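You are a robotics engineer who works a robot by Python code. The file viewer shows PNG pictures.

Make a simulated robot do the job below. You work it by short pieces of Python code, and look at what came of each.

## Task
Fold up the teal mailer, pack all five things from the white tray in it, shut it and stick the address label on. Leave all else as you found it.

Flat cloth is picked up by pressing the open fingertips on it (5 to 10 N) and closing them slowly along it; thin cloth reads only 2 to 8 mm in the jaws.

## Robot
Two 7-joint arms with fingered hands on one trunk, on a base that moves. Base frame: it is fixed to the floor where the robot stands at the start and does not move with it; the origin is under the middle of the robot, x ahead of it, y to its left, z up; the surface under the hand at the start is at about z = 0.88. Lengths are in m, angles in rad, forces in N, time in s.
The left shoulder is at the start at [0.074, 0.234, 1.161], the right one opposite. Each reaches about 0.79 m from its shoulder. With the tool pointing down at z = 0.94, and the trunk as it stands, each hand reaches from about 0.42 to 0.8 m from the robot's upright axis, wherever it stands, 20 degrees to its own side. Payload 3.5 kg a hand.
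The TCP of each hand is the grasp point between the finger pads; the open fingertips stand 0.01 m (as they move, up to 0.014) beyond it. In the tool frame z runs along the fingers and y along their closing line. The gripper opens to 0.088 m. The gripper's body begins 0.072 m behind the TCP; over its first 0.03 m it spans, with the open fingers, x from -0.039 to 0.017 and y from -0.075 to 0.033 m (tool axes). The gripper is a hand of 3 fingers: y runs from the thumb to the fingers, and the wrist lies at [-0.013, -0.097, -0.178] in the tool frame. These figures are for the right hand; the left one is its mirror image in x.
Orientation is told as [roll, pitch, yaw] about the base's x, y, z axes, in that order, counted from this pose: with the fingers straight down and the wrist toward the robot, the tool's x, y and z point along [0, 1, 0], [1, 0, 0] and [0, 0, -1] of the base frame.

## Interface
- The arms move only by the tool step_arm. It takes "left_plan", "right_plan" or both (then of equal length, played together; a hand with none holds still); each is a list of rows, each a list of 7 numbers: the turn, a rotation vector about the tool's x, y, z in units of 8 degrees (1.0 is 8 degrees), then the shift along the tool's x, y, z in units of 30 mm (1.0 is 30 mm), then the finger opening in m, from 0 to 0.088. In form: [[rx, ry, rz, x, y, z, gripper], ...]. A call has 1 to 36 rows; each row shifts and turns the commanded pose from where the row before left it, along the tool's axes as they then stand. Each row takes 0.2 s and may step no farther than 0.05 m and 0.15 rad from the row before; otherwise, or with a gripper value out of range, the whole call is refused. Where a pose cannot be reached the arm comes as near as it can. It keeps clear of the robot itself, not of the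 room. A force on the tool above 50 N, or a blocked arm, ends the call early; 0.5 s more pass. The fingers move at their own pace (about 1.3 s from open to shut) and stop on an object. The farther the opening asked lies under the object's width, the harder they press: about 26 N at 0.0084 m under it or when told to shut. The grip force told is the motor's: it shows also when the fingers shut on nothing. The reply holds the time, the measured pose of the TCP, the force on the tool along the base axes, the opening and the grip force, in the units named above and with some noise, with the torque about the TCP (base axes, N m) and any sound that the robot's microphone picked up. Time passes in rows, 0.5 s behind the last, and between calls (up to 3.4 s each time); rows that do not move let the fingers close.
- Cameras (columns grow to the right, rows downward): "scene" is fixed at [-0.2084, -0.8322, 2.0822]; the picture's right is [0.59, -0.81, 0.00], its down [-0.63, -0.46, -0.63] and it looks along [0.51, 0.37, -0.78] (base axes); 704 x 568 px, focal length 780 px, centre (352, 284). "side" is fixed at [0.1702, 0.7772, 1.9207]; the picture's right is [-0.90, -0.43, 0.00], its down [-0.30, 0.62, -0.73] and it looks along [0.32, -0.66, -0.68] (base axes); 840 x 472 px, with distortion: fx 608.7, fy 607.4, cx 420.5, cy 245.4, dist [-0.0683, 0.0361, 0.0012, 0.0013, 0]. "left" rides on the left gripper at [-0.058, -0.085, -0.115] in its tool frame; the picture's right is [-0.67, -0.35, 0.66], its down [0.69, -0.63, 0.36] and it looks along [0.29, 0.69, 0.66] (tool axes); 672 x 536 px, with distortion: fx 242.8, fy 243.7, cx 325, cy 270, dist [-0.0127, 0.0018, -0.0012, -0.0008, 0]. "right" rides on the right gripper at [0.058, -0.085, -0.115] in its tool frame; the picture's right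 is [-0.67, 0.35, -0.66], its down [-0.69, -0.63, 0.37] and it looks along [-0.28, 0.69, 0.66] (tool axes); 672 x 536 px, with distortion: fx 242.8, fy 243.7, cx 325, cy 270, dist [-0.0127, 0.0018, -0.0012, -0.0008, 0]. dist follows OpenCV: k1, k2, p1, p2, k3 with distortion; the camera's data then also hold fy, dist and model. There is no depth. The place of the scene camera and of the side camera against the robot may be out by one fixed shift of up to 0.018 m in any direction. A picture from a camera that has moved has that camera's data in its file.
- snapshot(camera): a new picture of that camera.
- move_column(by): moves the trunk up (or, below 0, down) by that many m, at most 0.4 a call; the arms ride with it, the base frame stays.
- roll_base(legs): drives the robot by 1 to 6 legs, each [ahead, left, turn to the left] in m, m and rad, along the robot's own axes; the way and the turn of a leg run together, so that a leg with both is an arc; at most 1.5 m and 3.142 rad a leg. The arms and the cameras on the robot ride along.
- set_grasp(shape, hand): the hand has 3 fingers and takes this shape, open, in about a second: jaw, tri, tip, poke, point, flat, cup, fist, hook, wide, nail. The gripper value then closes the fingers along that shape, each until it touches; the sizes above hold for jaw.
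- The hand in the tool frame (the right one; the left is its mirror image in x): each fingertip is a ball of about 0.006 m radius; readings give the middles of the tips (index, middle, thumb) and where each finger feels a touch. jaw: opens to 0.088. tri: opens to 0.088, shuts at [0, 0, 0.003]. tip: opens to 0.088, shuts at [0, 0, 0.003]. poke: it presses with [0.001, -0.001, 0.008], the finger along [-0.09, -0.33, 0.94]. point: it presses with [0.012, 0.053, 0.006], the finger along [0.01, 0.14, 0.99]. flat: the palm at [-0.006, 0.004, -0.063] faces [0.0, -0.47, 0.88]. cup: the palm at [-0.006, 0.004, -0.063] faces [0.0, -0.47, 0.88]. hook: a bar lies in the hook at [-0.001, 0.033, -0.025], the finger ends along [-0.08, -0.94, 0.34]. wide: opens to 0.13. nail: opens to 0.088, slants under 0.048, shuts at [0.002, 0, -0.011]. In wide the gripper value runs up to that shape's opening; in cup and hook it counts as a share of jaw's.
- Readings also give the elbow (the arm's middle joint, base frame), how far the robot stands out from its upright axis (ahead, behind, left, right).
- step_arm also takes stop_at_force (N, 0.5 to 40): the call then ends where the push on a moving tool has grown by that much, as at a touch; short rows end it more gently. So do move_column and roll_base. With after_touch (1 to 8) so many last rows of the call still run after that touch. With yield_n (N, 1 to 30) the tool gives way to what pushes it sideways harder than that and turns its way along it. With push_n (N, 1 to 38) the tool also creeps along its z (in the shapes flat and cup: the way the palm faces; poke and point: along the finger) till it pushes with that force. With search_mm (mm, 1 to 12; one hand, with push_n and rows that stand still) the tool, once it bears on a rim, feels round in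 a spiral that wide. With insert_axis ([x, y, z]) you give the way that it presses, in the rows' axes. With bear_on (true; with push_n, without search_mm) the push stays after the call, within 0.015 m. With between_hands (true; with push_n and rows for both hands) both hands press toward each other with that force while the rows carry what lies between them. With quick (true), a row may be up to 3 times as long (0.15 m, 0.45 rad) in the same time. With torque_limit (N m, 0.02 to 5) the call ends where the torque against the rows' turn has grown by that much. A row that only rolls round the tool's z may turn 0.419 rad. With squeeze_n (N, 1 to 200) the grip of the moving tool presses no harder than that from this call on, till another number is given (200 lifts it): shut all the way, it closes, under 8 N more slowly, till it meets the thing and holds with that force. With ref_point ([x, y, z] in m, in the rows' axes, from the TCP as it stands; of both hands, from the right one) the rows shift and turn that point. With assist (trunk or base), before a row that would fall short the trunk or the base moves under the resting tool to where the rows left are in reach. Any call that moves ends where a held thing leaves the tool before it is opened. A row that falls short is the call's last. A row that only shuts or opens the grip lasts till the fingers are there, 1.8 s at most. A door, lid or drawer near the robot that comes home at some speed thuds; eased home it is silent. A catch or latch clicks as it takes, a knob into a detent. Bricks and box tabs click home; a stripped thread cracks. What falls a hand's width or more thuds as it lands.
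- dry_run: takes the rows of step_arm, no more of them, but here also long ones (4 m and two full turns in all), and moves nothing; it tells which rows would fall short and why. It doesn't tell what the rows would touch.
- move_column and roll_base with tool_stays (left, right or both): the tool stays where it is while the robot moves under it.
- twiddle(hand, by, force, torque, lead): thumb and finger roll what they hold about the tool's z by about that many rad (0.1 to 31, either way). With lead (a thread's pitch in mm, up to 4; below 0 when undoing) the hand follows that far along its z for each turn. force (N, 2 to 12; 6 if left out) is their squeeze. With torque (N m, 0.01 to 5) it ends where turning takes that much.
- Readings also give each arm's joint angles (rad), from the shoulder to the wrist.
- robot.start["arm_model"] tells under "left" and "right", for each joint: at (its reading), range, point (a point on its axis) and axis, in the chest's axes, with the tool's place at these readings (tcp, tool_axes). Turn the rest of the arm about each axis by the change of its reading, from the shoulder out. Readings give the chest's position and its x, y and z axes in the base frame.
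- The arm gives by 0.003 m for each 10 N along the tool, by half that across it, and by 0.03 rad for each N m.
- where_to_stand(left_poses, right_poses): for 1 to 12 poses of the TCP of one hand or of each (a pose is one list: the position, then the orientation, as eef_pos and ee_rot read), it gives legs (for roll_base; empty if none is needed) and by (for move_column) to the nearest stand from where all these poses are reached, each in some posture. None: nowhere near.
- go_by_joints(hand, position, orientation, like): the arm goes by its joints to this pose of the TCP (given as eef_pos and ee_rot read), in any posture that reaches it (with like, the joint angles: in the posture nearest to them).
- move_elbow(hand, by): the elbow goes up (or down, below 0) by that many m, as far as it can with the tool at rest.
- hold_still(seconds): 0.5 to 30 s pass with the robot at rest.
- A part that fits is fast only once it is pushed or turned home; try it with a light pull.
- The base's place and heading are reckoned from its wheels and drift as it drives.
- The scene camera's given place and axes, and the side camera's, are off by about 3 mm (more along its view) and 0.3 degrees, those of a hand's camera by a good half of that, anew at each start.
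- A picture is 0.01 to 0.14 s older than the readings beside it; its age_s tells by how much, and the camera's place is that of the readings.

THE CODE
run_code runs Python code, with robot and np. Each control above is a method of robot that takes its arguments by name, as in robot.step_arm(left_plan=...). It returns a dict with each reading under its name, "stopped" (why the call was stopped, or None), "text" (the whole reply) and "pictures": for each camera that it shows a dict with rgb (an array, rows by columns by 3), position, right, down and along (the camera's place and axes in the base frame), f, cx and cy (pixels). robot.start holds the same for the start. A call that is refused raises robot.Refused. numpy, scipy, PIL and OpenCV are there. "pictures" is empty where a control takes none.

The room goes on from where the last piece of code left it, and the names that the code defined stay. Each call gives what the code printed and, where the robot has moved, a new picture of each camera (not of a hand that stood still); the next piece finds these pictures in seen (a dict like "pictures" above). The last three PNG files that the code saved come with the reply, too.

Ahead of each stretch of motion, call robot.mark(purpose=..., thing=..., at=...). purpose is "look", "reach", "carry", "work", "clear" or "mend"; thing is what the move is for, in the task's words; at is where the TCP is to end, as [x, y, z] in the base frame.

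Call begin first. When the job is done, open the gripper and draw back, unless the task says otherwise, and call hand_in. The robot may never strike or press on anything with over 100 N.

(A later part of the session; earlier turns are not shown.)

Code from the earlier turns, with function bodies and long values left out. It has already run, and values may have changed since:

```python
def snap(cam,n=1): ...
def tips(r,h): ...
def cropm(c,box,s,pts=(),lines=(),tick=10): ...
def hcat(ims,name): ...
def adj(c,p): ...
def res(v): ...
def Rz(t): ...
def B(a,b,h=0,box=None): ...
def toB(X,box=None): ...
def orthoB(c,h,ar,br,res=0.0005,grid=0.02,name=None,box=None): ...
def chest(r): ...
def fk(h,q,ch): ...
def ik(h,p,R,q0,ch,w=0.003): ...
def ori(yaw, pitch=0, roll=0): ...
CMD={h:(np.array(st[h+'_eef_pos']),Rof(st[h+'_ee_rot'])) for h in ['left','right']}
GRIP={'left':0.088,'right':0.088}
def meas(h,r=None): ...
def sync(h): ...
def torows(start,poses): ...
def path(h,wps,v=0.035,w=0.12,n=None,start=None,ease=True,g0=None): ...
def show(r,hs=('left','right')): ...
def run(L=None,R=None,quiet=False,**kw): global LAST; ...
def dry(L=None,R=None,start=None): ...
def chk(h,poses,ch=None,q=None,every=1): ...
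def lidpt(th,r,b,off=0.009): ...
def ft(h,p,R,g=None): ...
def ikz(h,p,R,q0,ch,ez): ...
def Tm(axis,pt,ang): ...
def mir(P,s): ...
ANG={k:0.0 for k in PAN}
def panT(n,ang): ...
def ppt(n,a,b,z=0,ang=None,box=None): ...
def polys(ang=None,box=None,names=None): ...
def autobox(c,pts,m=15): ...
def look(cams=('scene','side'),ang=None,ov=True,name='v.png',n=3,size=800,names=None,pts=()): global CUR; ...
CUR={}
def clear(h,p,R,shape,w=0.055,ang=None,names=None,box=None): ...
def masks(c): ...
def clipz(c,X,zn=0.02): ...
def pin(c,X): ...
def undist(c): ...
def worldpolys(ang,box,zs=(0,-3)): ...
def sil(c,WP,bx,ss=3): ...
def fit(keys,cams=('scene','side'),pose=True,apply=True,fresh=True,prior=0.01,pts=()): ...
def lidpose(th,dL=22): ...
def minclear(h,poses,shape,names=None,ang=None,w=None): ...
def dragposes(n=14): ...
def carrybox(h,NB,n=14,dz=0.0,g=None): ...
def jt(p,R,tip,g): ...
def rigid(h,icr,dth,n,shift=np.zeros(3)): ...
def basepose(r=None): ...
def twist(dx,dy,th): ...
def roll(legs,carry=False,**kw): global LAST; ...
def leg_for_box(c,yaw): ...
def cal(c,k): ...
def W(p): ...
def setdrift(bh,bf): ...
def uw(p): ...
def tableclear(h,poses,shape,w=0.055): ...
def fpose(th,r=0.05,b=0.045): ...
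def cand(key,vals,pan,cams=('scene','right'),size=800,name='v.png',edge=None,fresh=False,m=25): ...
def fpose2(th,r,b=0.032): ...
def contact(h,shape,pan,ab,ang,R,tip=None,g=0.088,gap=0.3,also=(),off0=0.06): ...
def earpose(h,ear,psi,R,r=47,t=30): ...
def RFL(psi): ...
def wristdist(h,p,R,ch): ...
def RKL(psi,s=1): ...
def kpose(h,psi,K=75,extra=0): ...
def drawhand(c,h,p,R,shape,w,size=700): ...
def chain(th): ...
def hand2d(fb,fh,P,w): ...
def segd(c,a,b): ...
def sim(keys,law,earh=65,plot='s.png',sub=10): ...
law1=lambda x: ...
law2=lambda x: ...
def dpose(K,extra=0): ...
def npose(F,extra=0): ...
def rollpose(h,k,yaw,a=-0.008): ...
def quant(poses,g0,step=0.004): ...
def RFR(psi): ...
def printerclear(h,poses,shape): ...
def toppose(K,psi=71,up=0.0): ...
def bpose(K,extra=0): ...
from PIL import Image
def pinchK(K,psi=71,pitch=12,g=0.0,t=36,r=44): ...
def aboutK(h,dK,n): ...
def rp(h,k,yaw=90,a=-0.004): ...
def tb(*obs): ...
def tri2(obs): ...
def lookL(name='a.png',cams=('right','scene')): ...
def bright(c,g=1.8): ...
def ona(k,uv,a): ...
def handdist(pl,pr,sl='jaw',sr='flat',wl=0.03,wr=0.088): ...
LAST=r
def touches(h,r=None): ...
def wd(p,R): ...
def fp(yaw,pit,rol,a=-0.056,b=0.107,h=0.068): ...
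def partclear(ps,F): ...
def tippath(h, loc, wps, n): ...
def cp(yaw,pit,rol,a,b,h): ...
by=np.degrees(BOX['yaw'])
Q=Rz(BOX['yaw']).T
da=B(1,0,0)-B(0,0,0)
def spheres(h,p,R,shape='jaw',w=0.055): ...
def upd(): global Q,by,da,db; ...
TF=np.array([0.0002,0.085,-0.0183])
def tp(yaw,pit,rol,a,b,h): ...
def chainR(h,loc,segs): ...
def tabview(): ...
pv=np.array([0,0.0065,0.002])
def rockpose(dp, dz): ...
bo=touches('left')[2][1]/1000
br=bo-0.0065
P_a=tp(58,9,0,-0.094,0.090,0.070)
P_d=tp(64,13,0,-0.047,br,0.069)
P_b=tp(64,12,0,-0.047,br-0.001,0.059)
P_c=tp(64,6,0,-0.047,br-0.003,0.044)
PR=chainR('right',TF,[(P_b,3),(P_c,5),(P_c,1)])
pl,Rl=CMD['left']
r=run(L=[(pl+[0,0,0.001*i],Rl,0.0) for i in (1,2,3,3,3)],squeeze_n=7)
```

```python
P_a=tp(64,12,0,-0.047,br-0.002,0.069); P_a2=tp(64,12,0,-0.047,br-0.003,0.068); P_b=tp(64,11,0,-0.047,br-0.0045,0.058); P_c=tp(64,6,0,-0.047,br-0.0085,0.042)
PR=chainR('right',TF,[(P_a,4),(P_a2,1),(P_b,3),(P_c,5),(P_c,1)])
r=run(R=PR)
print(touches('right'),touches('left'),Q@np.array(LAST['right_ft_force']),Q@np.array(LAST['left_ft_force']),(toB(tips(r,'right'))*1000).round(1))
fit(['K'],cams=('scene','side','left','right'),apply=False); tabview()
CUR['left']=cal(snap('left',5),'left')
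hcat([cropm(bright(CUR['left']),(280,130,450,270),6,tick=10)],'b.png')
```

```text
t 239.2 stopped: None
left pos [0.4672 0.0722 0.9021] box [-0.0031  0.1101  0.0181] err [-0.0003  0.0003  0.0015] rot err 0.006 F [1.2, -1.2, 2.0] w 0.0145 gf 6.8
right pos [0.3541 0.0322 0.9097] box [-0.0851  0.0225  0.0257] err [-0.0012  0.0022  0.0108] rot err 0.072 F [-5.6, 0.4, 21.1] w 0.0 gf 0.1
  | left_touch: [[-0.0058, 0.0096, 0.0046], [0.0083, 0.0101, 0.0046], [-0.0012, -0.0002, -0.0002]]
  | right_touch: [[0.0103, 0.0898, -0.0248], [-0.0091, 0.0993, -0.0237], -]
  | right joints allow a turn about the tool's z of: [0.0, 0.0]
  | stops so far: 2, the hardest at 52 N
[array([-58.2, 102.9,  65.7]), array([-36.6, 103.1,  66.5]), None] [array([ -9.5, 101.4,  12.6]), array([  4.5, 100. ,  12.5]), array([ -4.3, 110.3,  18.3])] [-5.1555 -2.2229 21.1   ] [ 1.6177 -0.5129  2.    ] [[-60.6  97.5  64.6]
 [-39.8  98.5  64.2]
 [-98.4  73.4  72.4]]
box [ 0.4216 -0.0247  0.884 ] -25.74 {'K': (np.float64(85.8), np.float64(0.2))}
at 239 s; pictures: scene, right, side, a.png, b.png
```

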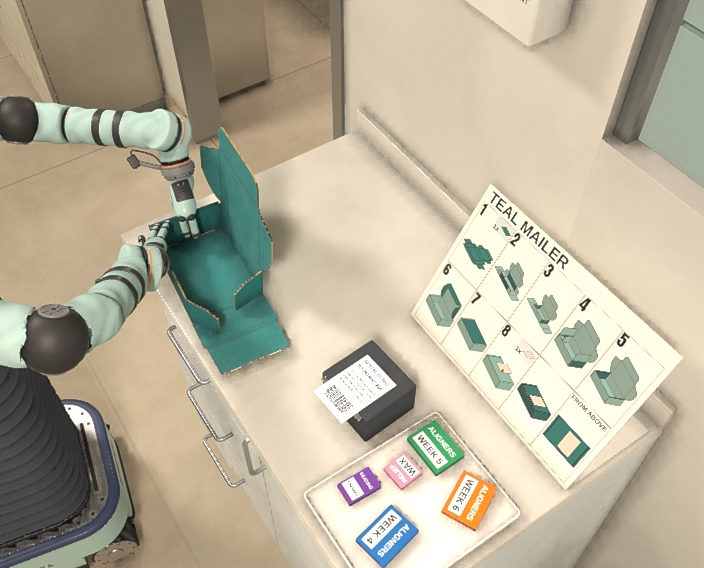

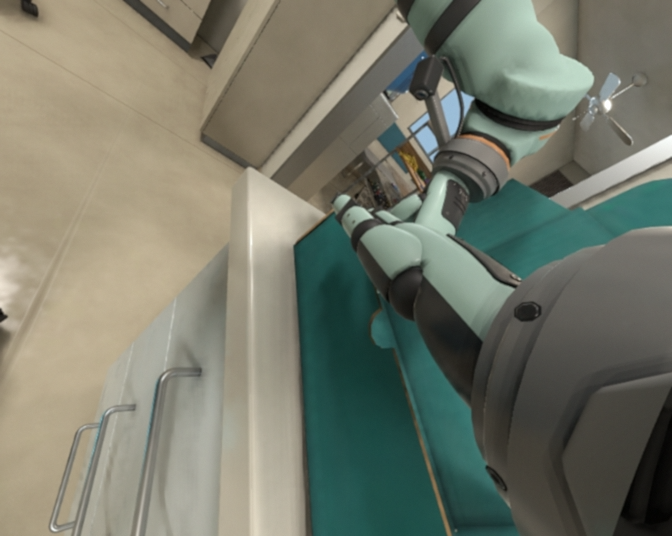

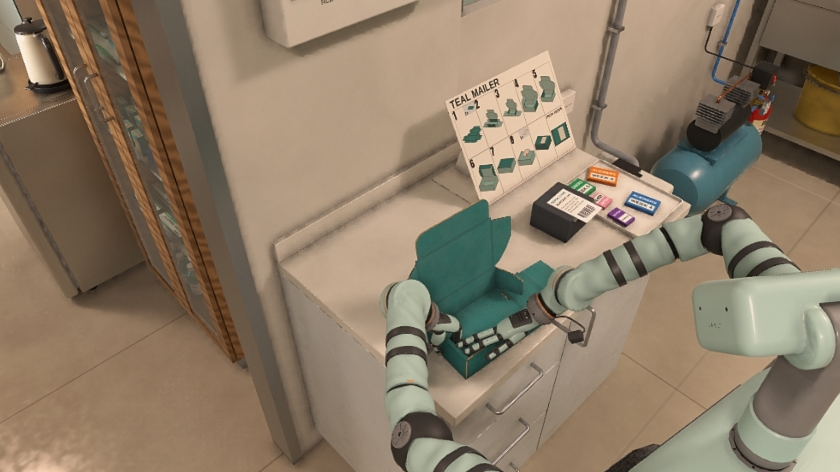

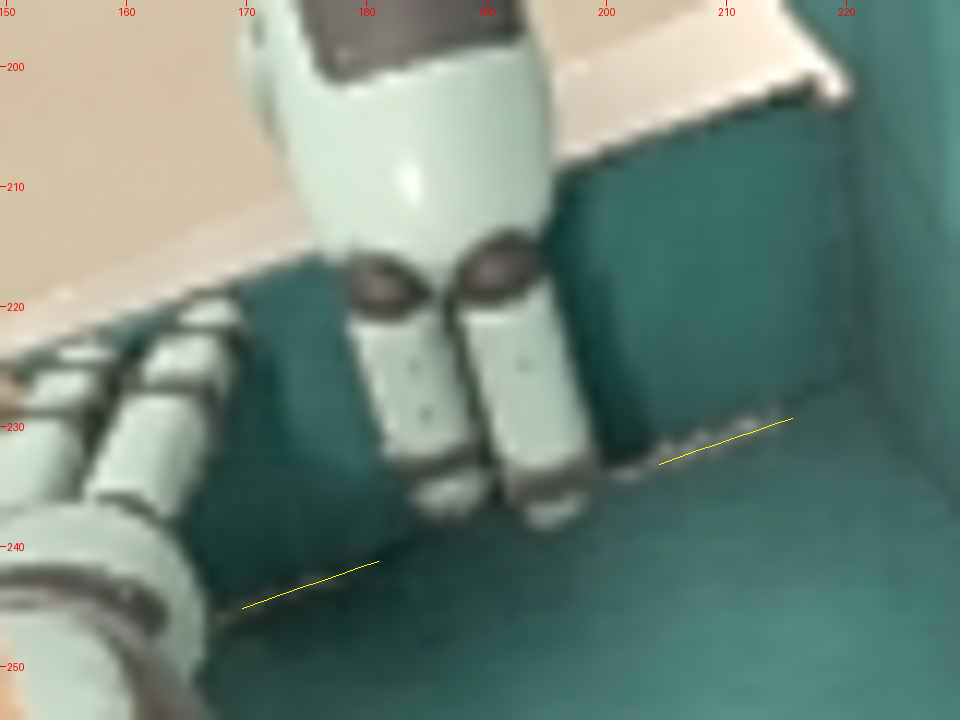

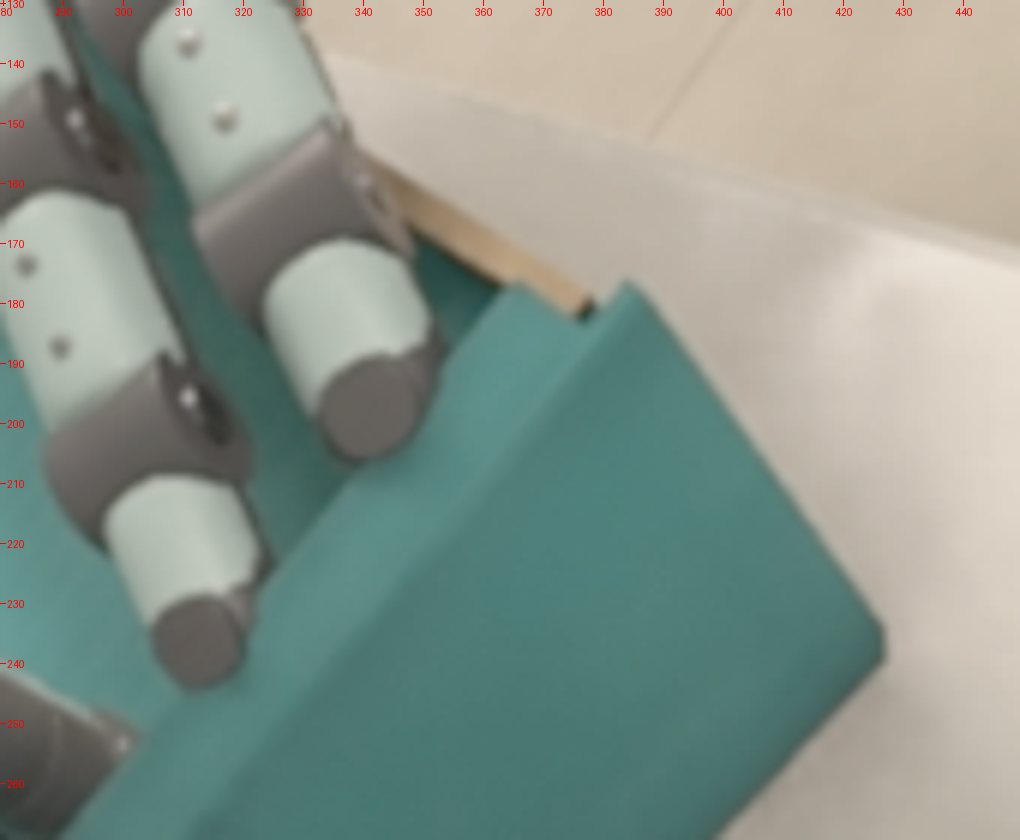

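```python
def pinchK(K,psi=71,pitch=12,g=0.0,t=36,r=44):
    a=dict(ANG); a.update(K=K,eKR=psi); P=ppt('eKR',71+t,-(105+r),-1.5,a); R=ori(by+psi+4,pitch)
    return (P-R@np.array([0,0,0.003]),R,g),a
ps,a=pinchK(85,70); pre=(ps[0]+[0,0,0.066]-da*0.008,ps[1],0.088)
w1=tp(64,10,0,-0.048,0.093,0.068); w2=tp(66,11,0,-0.044,0.080,0.100)
P1=path('right',[w1,w2,pre],v=0.035)
print(len(P1),minclear('right',P1[2:],'flat'),minclear('right',[pre],'jaw'),min(handdist(meas('left'),q,wl=0.02)[0] for q in P1)); chk('right',P1+[ps],every=4)
pl,Rl=CMD['left']
robot.mark(purpose='reach',thing='teal mailer, right back ear',at=[float(x) for x in ps[0]])
r=run(L=[(pl-[0,0,0.001],Rl,0.0),(pl-[0,0,0.002],Rl,0.0)],R=P1)
r=robot.set_grasp(shape='jaw',hand='right'); LAST=r; GRIP['right']=0.088; show(r)
fit(['K'],cams=('scene','side','left','right')); upd()
cand('eKR',[60,71,82],['eKR'],cams=('scene','right'),size=600)
print(touches('left'))
```

```text
9 (18.6, 'lid', 'sphere', 18, 'row', 6) (26.4, 'lid', 'sphere', 20, 'row', 0) 10.0
0 err 0.000 0.00 [ 1.37  0.86 -1.7   1.65  1.75 -0.32 -0.17] elbow [ 0.041 -0.16   1.216]
4 err 0.000 0.00 [ 1.23  0.99 -1.34  1.53  2.28 -0.72 -0.66] elbow [-0.001 -0.179  1.206]
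8 err 0.000 0.00 [ 1.23  0.83 -1.16  0.91  2.65 -1.27 -0.97] elbow [ 0.036 -0.158  1.19 ]
9 err 0.000 0.00 [ 1.17  0.67 -1.14  0.64  2.67 -1.3  -1.14] elbow [ 0.063 -0.13   1.154]
t 242.2 stopped: None
left pos [0.4697 0.0709 0.8994] box [-0.0003  0.1101  0.0154] err [ 0.0022 -0.001   0.0008] rot err 0.008 F [1.1, -0.5, 1.8] w 0.0151 gf 7.0
right pos [ 0.3855 -0.1462  0.9915] box [ 0.0249 -0.1214  0.1075] err [-0.0002 -0.0007  0.0006] rot err 0.006 F [0.2, -0.2, -0.8] w 0.0 gf 0.1
  | left_touch: [[-0.0056, 0.0097, 0.0029], [0.0093, 0.0089, 0.0042], [-0.0012, -0.0002, -0.002]]
  | left joints allow a turn about the tool's z of: [0.175, -2.793]
  | right joints allow a turn about the tool's z of: [0.698, -0.349]
  | stops so far: 2, the hardest at 52 N
t 243.1 stopped: None
left pos [0.4697 0.0709 0.8994] box [-0.0003  0.1101  0.0154] err [ 0.0022 -0.001   0.0008] rot err 0.006 F [0.5, -0.6, 1.7] w 0.0151 gf 6.8
right pos [ 0.3855 -0.1463  0.9913] box [ 0.025  -0.1215  0.1073] err [-0.0002 -0.0008  0.0004] rot err 0.006 F [-0.3, 0.4, 1.4] w 0.0841 gf 0.1
  | left_touch: [[-0.0053, 0.0099, 0.0028], [0.0085, 0.0089, 0.0044], [-0.0013, 0.0001, -0.0014]]
  | stops so far: 2, the hardest at 52 N
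box [ 0.4193 -0.0268  0.884 ] -26.69 {'K': (np.float64(84.9), np.float64(0.1))}
[array([ -4.9, 100.8,  11.6]), array([  8.9, 100.9,  10.1]), array([ -0.2, 109.8,  16.8])]
at 243 s; pictures: scene, right, left, side, v.png
```

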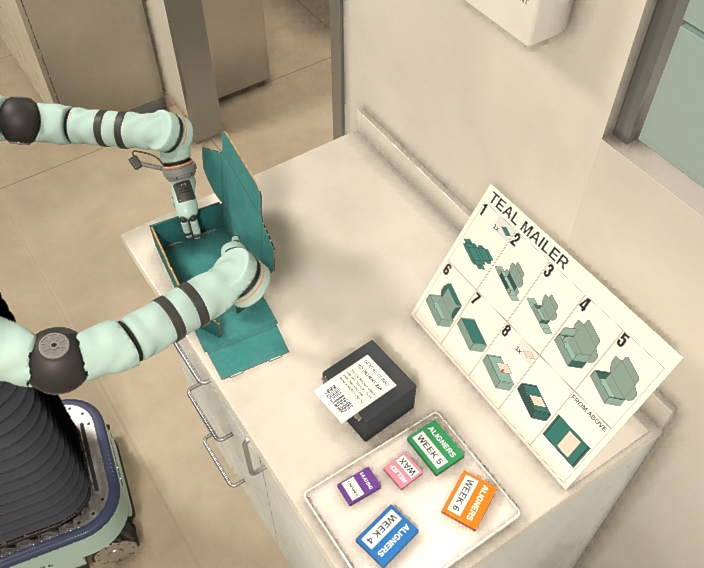

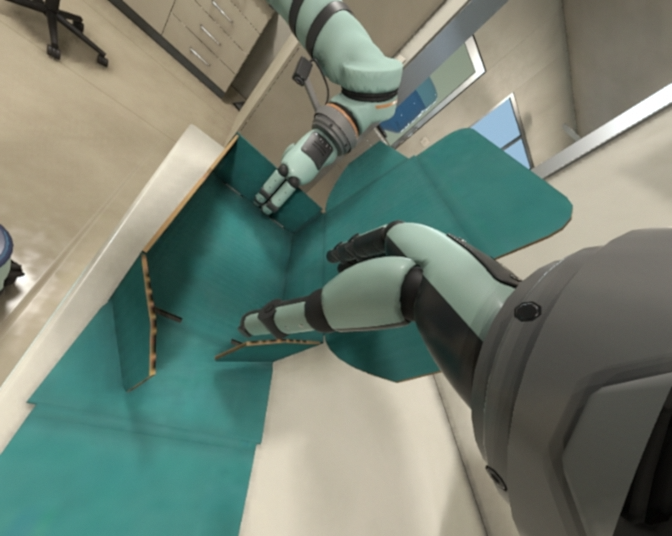

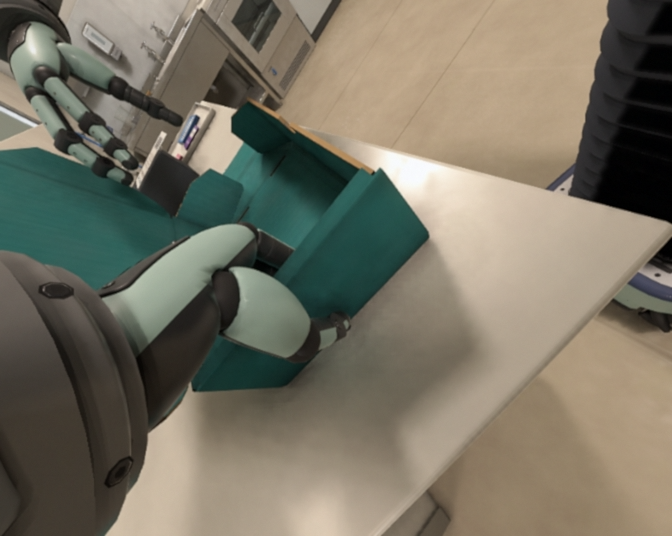

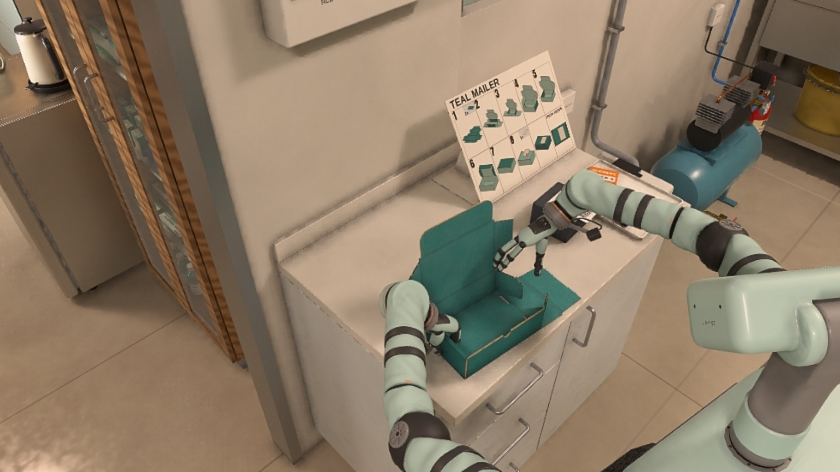

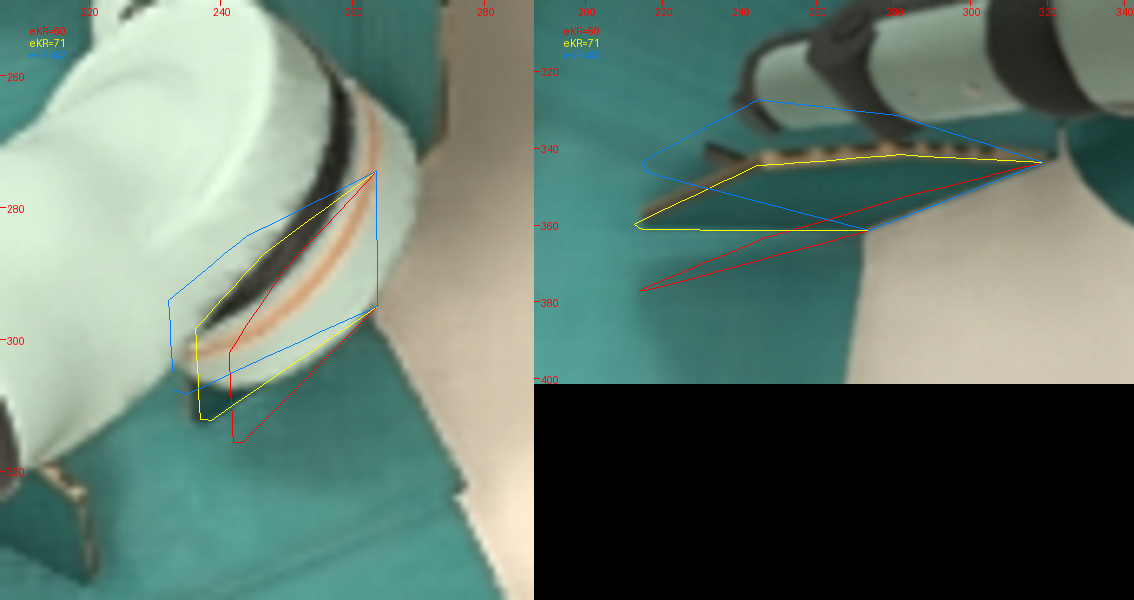

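```python
print(LAST['right_fingertips'],LAST['right_shape'],LAST.get('right_touch'))
c=cal(snap('right',3),'right'); Image.fromarray(c['rgb']).save('a.png')
```

```text
[[0.0053, 0.0509, 0.0014], [-0.008, 0.0516, 0.0031], [0.01, -0.0432, 0.0036]] jaw None
at 243 s; pictures: a.png
```

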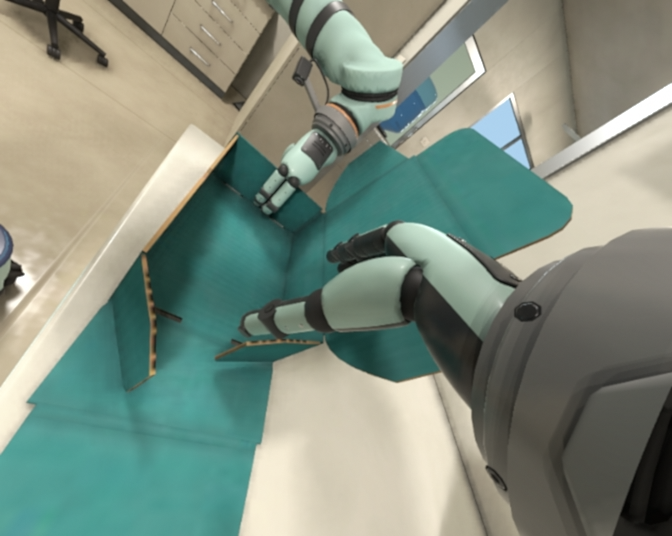

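```python
ps,a=pinchK(85,73,pitch=9,t=37,r=46)
P2=path('right',[(ps[0]+[0,0,0.025],ps[1],0.05),(ps[0],ps[1],0.026)],v=0.016)
P2=[(CMD['right'][0],CMD['right'][1],0.088)][:0]+quant(P2,0.088)
print(len(P2),minclear('right',P2,'jaw')); chk('right',P2,every=6)
r=run(R=P2+[(ps[0],ps[1],0.0)],squeeze_n=20); print(touches('right'))
if not r['stopped'] and r['right_gripper_force']>10:
    P3=aboutK('right',7,5)
    robot.mark(purpose='work',thing='teal mailer, back wall',at=[float(x) for x in P3[-1][0]])
    r=run(R=P3); print(touches('right'),touches('left'),Q@np.array(LAST['right_ft_force']))
ANG['K']=88
fit(['K'],cams=('scene','side','left','right'),apply=False); tabview()
```

```text
7 (5.0, 'eKR', 'sphere', 28, 'row', 6)
0 err 0.000 0.00 [ 1.17  0.81 -1.03  0.93  2.54 -1.32 -0.91] elbow [ 0.037 -0.159  1.175]
6 err 0.000 0.00 [ 1.17  0.64 -1.03  0.63  2.54 -1.4  -1.08] elbow [ 0.072 -0.127  1.152]
t 247.3 stopped: None
left pos [0.4697 0.0709 0.8993] box [0.0011 0.1099 0.0153] err [ 0.0022 -0.001   0.0007] rot err 0.007 F [-0.5, -2.5, 1.9] w 0.0151 gf 7.5
right pos [ 0.3932 -0.1464  0.9283] box [ 0.0304 -0.1186  0.0443] err [0.0002 0.0002 0.0021] rot err 0.005 F [0.4, 2.5, -0.2] w 0.0043 gf 20.0
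  | left_touch: [[-0.0052, 0.0099, 0.0036], [0.0089, 0.0083, 0.0048], [-0.0009, 0.0003, -0.0011]]
  | right_touch: [[0.0022, -0.0006, 0.002], [-0.0098, 0.0065, 0.0022], [0.0005, -0.0029, 0.0008]]
  | right joints allow a turn about the tool's z of: [0.873, -0.175]
  | stops so far: 2, the hardest at 52 N
[array([  28.2, -118.4,   42.2]), array([  41.4, -114.2,   43.2]), array([  29.3, -121.2,   43. ])]
t 248.7 stopped: None
left pos [0.4697 0.0711 0.8995] box [0.001  0.1101 0.0155] err [ 0.0022 -0.0008  0.0009] rot err 0.007 F [-1.0, -2.3, 2.9] w 0.0136 gf 6.6
right pos [ 0.3877 -0.1436  0.9223] box [ 0.0242 -0.1186  0.0383] err [-0.001   0.0009  0.0014] rot err 0.008 F [1.2, 1.2, 1.3] w 0.0043 gf 19.9
  | left_touch: [[-0.0048, 0.0105, 0.004], [0.0087, 0.0102, 0.0038], [-0.0004, 0.0004, -0.0006]]
  | right_touch: [[0.0023, 0.0001, 0.0019], [-0.011, 0.0054, 0.0027], [0.0001, -0.0036, 0.0011]]
  | right joints allow a turn about the tool's z of: [0.698, -0.349]
  | stops so far: 2, the hardest at 52 N
[array([  22.3, -117.7,   36.2]), array([  36.3, -115.3,   37.9]), array([  23.6, -121.8,   36.6])] [array([ -4.6, 100.4,  10.5]), array([ 8.9, 99.7, 10.7]), array([  0.6, 109.7,  16.1])] [0.5331 1.6111 1.3   ]
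box [ 0.4175 -0.027   0.884 ] -27.37 {'K': (np.float64(88.2), np.float64(0.1))}
at 249 s; pictures: scene, right, side, a.png
```

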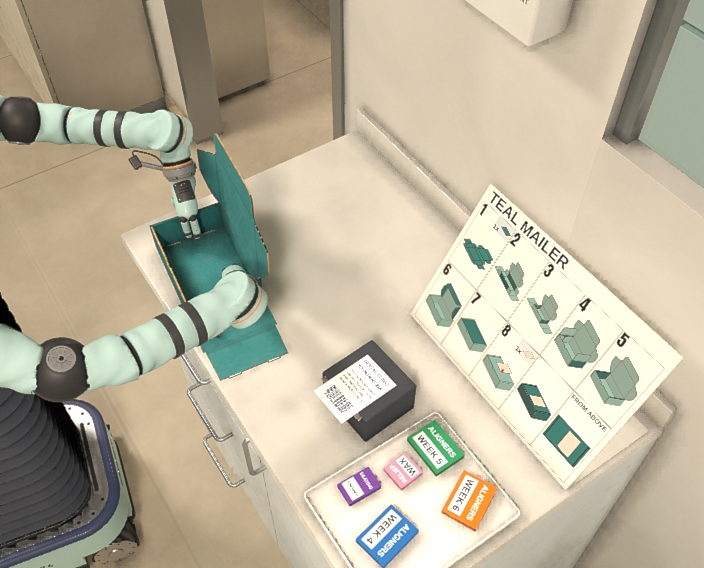

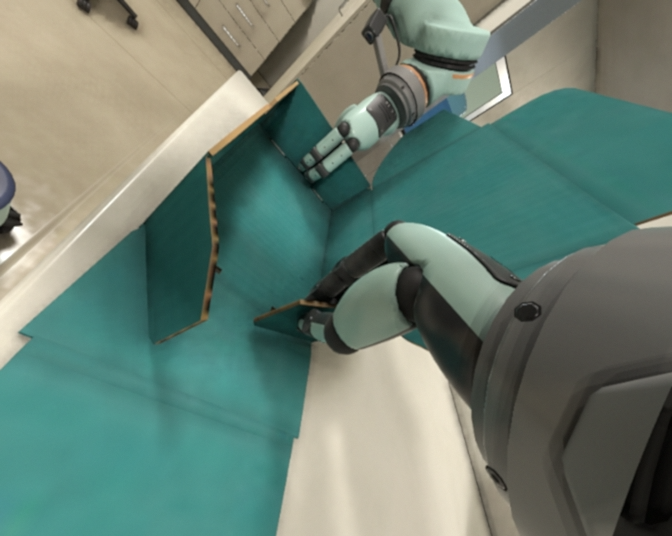

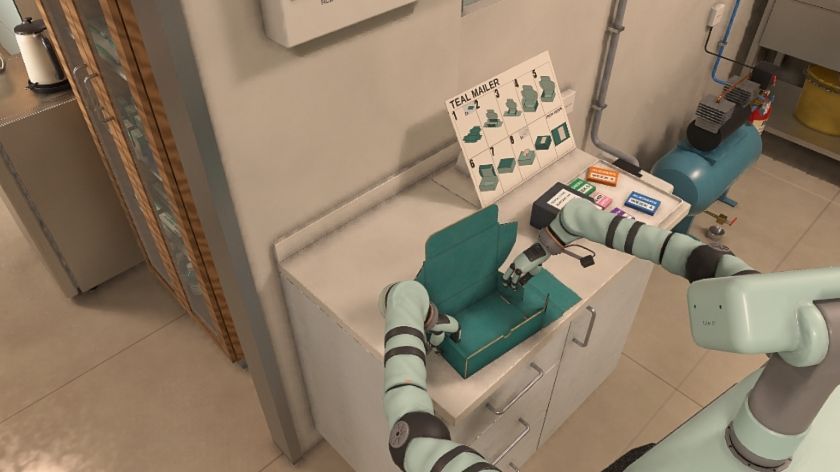

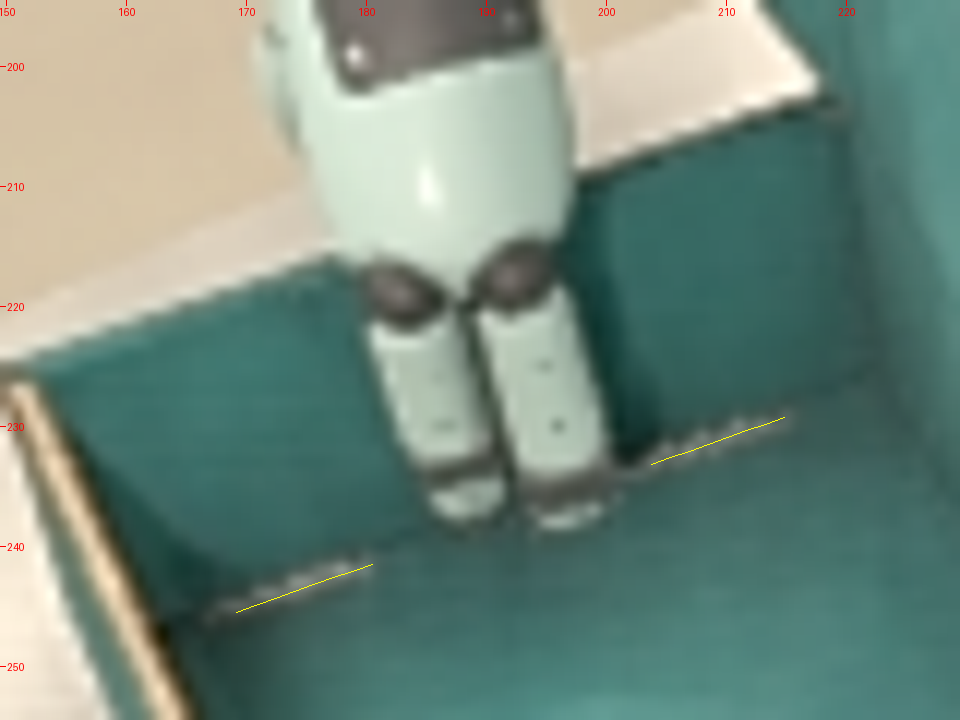

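```python
pl,Rl=CMD['left']; c=pl+Rl@pv
P3=aboutK('right',2.5,4)
PL=chainR('left',pv,[(rockpose(9,0.005),4)])
r=run(L=PL,R=P3,quiet=True); print(r['stopped'],r['left_ft_force'],touches('left'))
PL=chainR('left',pv,[(rockpose(9,0.004),2),(rockpose(2,-0.007),6),(rockpose(2,-0.007),1)])
robot.mark(purpose='work',thing='teal mailer, left inner wall',at=[float(x) for x in pl])
r=run(L=PL,squeeze_n=200); print(touches('left'),touches('right'))
fit(['K'],cams=('scene','side','left','right'),apply=False)
CUR['right']=cal(snap('right',6),'right'); L=[np.array([B(0.025,0.100,0),B(0.049,0.100,0)]),np.array([B(-0.025,0.100,0),B(-0.049,0.100,0)])]
hcat([cropm(bright(CUR['right']),(250,70,390,220),6,tick=10)],'b.png')
```

```text
None [-1.1, -2.3, 0.9] [array([-7.4, 99.6, 17.7]), array([ 7.3, 99.2, 16.8]), array([ -2.7, 109.4,  20.9])]
t 252.4 stopped: None
left pos [0.4684 0.071  0.8978] box [-0.0001  0.1094  0.0138] err [ 0.0008 -0.001   0.0065] rot err 0.012 F [-3.3, 0.9, 17.2] w 0.0091 gf 25.9
right pos [ 0.3842 -0.1422  0.9208] box [ 0.0204 -0.1189  0.0368] err [-0.0031  0.0016  0.0019] rot err 0.008 F [3.7, 2.0, 0.6] w 0.0037 gf 20.3
  | left_touch: [[-0.0056, 0.0104, 0.0044], [0.0096, 0.0086, 0.0027], [-0.0022, 0.0001, -0.0003]]
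  | right_touch: [[0.0026, -0.0001, 0.002], [-0.0115, 0.0076, 0.0032], [0.0011, -0.0024, 0.0011]]
  | left joints allow a turn about the tool's z of: [0.175, -2.793]
  | stops so far: 2, the hardest at 52 N
[array([-6.5, 99.8,  8.8]), array([  8.8, 100.3,  10.6]), array([ -2.3, 109.5,  14.1])] [array([  18.3, -118.1,   34.4]), array([  33.6, -113.6,   37. ]), array([  19.1, -120.8,   35.1])]
box [ 0.4159 -0.0274  0.884 ] -26.69 {'K': (np.float64(91.0), np.float64(0.1))}
at 252 s; pictures: scene, left, side, b.png
```

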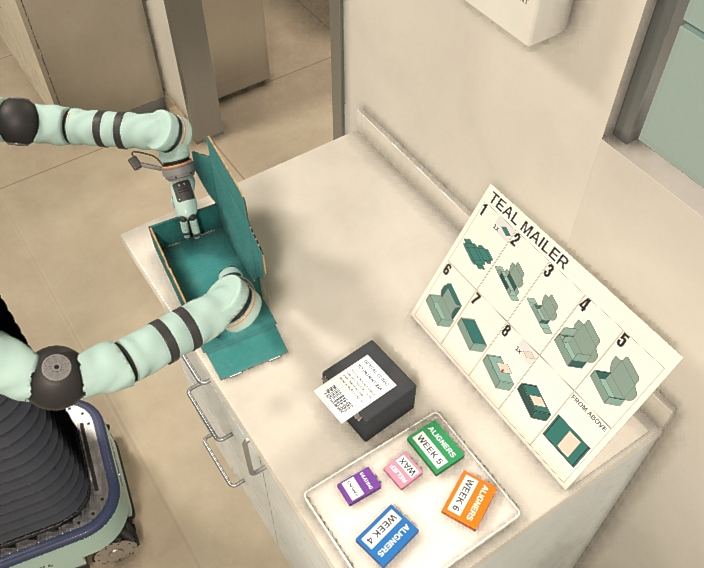

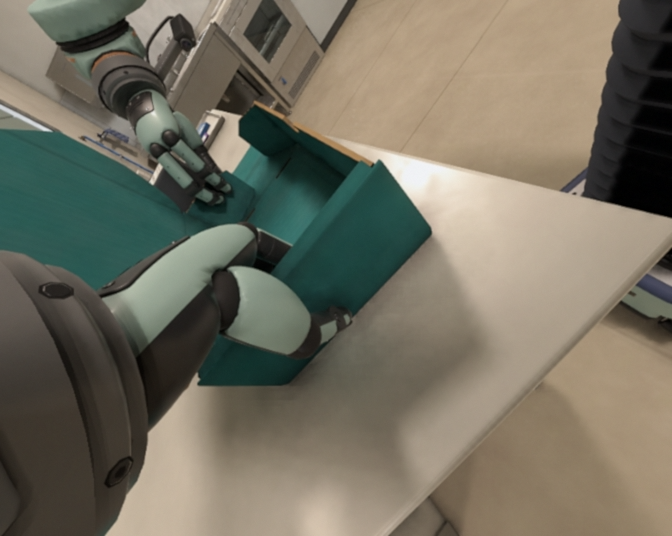

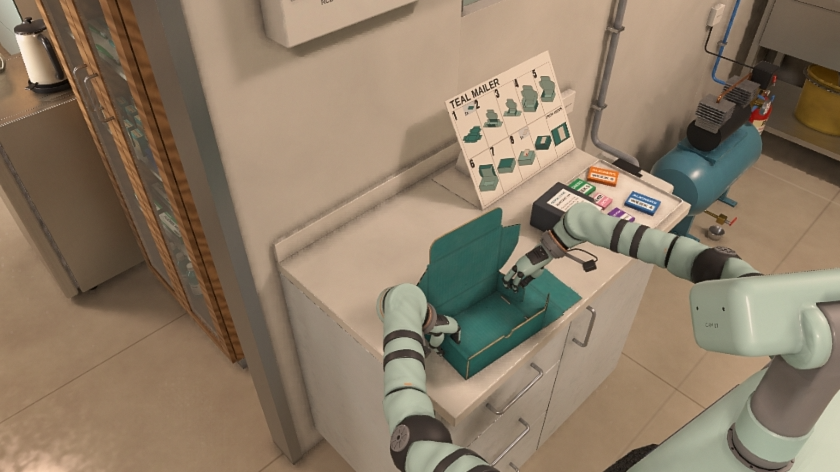

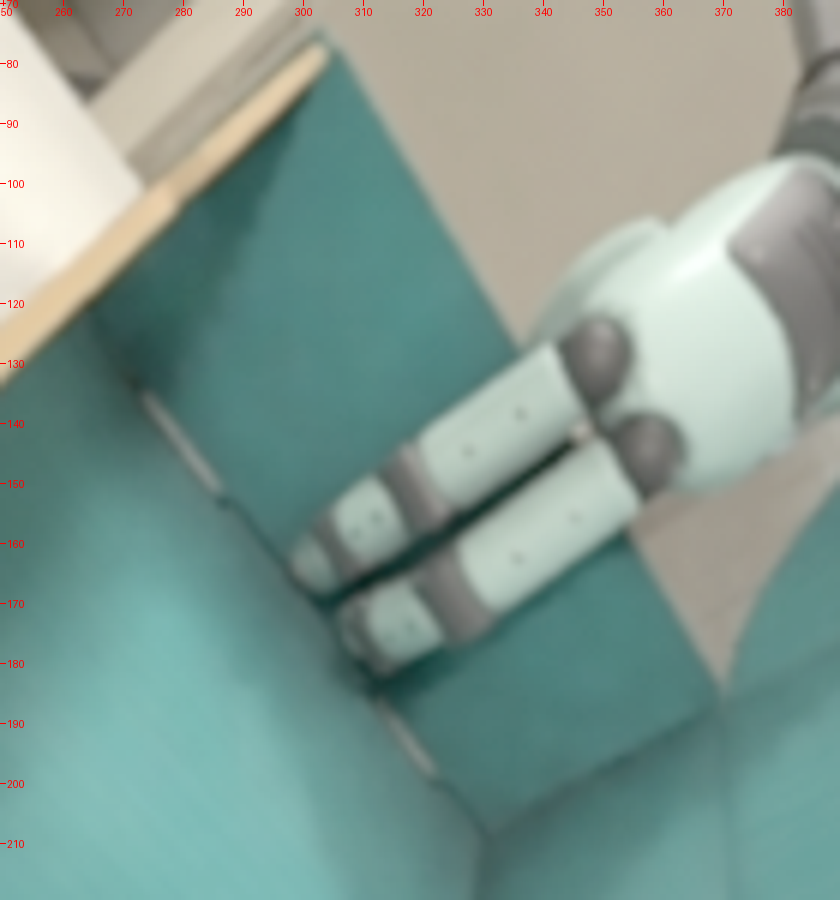

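```python
fit(['K'],cams=('scene','side','left','right'),fresh=False); upd()
print(touches('left')); bo=touches('left')[2][1]/1000; br=bo-0.0072
GW=0.044; JF=np.array([-0.002,GW/2+0.006,0.003])
def jp(yaw,pit,a,b,h,g=GW):
    R=ori(by+yaw,pit); return (B(a,b,h)-R@JF,R,g)
T1=jp(86,-2,-0.047,br,0.090); T2=jp(86,-2,-0.047,br,0.0705)
p0,R0_=CMD['right']
P1=[(p0,R0_,0.024)]*2+path('right',[(p0+np.array([0,0,0.045])-da*0.008,R0_,GW),(B(-0.030,-0.03,0.105),ori(by+84,2),GW),T1],v=0.035,g0=0.024)
P1=quant(P1,0.0); s=CMD['right']; CMD['right']=T1[:2]; P1+=path('right',[T2],v=0.008,g0=P1[-1][2]); CMD['right']=s
P1=[(q[0],q[1],q[2] if i<4 else max(q[2],0.0) ) for i,q in enumerate(P1)]
print(len(P1),[round(q[2],3) for q in P1],minclear('right',P1[5:-4],'jaw'),min(handdist(meas('left'),q,sr='jaw',wl=0.015,wr=q[2])[0] for q in P1),clear('right',T2[0],T2[1],'jaw',GW,names=['F','sL'])); chk('right',P1,every=6)
```

```text
box [ 0.4159 -0.0274  0.884 ] -26.67 {'K': (np.float64(91.0), np.float64(0.1))}
[array([ -3.6, 101.8,   8.8]), array([ 11.7, 102.3,  10.6]), array([  0.6, 111.6,  14.1])]
17 [0.024, 0.024, 0.029, 0.039, 0.044, 0.044, 0.044, 0.044, 0.044, 0.044, 0.044, 0.044, 0.044, 0.044, 0.044, 0.044, 0.044] (14.6, 'sL', 'sphere', 20, 'row', 7) 17.3 {'F': (10.9, 12), 'sL': (-2.2, 20)}
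0 err 0.000 0.00 [ 1.01  0.72 -0.88  0.91  2.33 -1.21 -1.15] elbow [ 0.028 -0.142  1.127]
6 err 0.000 0.00 [ 1.18  0.82 -1.04  1.26  2.29 -1.28 -0.69] elbow [ 0.035 -0.156  1.177]
12 err 0.000 0.00 [ 1.31  0.59 -1.2   1.31  2.1  -1.2  -0.41] elbow [ 0.098 -0.111  1.182]
16 err 0.000 0.00 [ 1.28  0.57 -1.2   1.29  2.08 -1.18 -0.44] elbow [ 0.098 -0.108  1.172]
at 252 s; pictures: none, as the robot has not moved
```

```python
robot.mark(purpose='reach',thing='teal mailer, top of the left wall',at=[float(x) for x in T2[0]])
pl,Rl=CMD['left']
r=run(L=[(pl+[0,0,0.002],Rl,0.0),(pl+[0,0,0.004],Rl,0.0)],R=P1)
print(touches('right'),touches('left'),(toB(tips(r,'right'))*1000).round(1))
fit(['K'],cams=('scene','side','left','right'),apply=False)
CUR['left']=cal(snap('left',5),'left')
hcat([cropm(bright(CUR['left']),(270,110,440,270),5.5,tick=10)],'b.png')
```

```text
t 257.2 stopped: None
left pos [0.4689 0.0695 0.8989] box [0.0039 0.1104 0.0149] err [ 0.0013 -0.0025  0.0036] rot err 0.005 F [-1.1, -1.4, 8.1] w 0.0094 gf 25.9
right pos [0.404  0.0649 0.96  ] box [-0.052   0.0771  0.076 ] err [-0.0008  0.0009  0.0015] rot err 0.003 F [-1.1, -0.2, 3.0] w 0.0428 gf 0.0
  | left_touch: [[-0.0075, 0.0091, 0.0028], [0.0091, 0.0076, 0.003], [-0.0029, -0.0016, 0.0002]]
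  | right_touch: [[0.0079, 0.0292, 0.0106], [-0.0071, 0.0276, 0.0093], -]
  | left joints allow a turn about the tool's z of: [0.175, -1.222]
  | right joints allow a turn about the tool's z of: [2.269, -0.873]
  | stops so far: 2, the hardest at 52 N
[array([-57.9, 106.5,  64.5]), array([-43.1, 103.9,  65.8]), None] [array([ -4.3, 102.1,  11.5]), array([ 12.4, 102.3,  11.4]), array([  1.1, 112.2,  14.8])] [[-54.7 105.9  72.4]
 [-41.6 103.9  72.7]
 [-54.1  48.8  75. ]]
box [ 0.4163 -0.0266  0.884 ] -26.94 {'K': (np.float64(91.2), np.float64(0.2))}
at 257 s; pictures: scene, right, side, b.png
```

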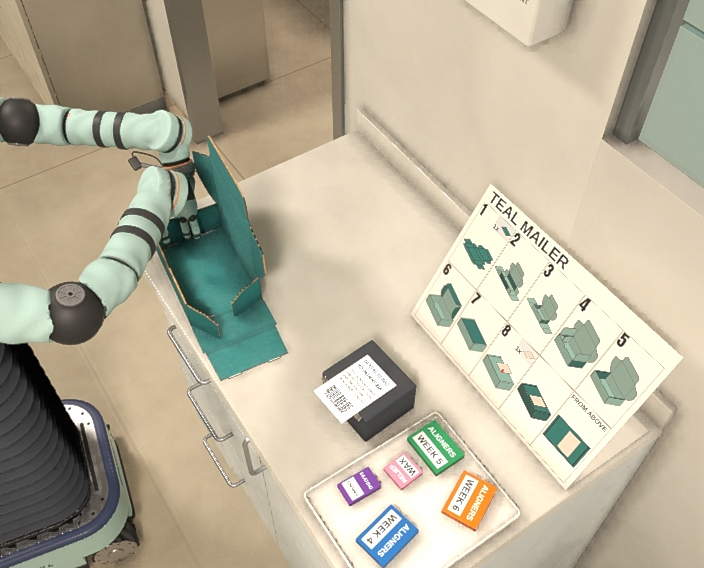

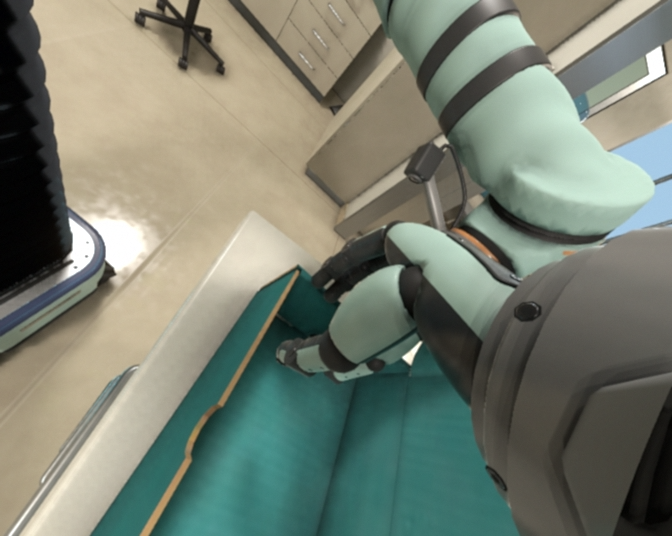

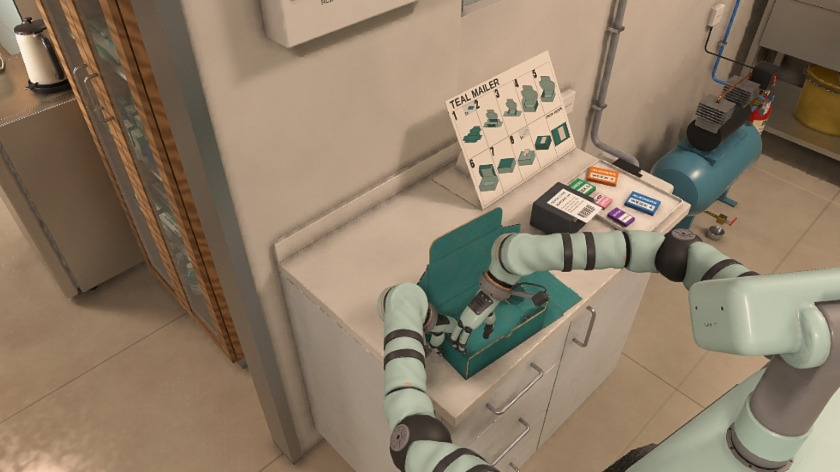

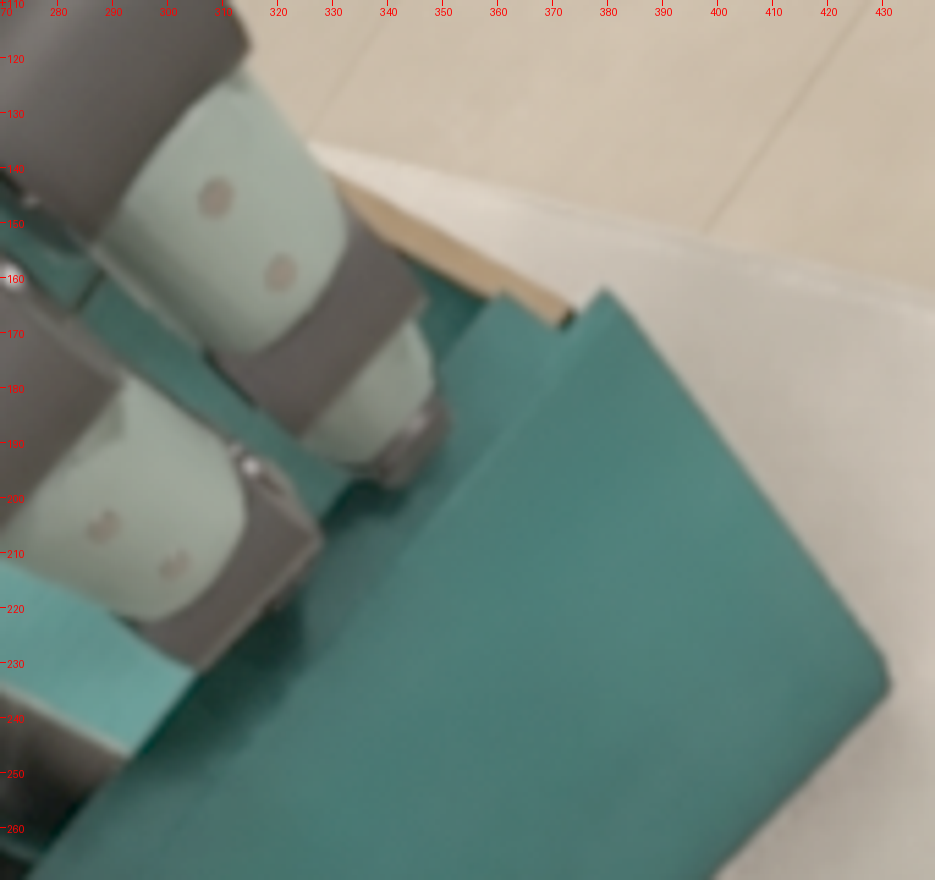

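```python
pl,Rl=CMD['left']
r=run(L=[(pl+[0,0,0.001],Rl,0.0)],squeeze_n=10,quiet=True)
T3=jp(86,-2,-0.047,br-0.0005,0.058)
PR=chainR('right',JF,[(T3,6),(T3,1)])
robot.mark(purpose='work',thing='teal mailer, top of the left wall',at=[float(x) for x in T3[0]])
r=run(R=PR)
print(touches('right'),touches('left'),(toB(tips(r,'right'))*1000).round(1),Q@np.array(LAST['right_ft_force']))
fit(['K'],cams=('scene','side','left','right'),apply=False)
CUR['left']=cal(snap('left',5),'left')
hcat([cropm(bright(CUR['left']),(270,110,440,270),5.5,tick=10)],'b.png')
```

```text
t 259.5 stopped: None
left pos [0.4664 0.0704 0.8971] box [0.0013 0.1101 0.0131] err [-0.0012 -0.0016  0.0008] rot err 0.004 F [1.3, -0.4, 3.4] w 0.0113 gf 9.8
right pos [0.4051 0.0657 0.9584] box [-0.0514  0.0783  0.0744] err [0.0005 0.0021 0.0124] rot err 0.027 F [-1.6, -1.0, 26.3] w 0.0438 gf 0.0
  | left_touch: [[-0.0052, 0.0099, 0.0037], [0.008, 0.0079, 0.0042], [-0.0009, -0.0003, 0.0007]]
  | right_touch: [[0.0075, 0.0295, 0.0091], [-0.007, 0.0281, 0.0092], -]
  | right joints allow a turn about the tool's z of: [2.269, -0.873]
  | heard: click, click
  | stops so far: 2, the hardest at 52 N
[array([-56.9, 108.2,  65.1]), array([-42.5, 105.8,  65. ]), None] [array([ -4.7, 100.9,   8.7]), array([  8.6, 101.9,   8.4]), array([  0.4, 110.5,  12.4])] [[-54.1 107.2  71.5]
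 [-41.  105.2  71.8]
 [-53.5  50.   72.7]] [-0.9809 -1.6118 26.3   ]
box [ 0.4177 -0.0251  0.884 ] -26.85 {'K': (np.float64(91.2), np.float64(0.2))}
at 260 s; pictures: scene, side, b.png
```

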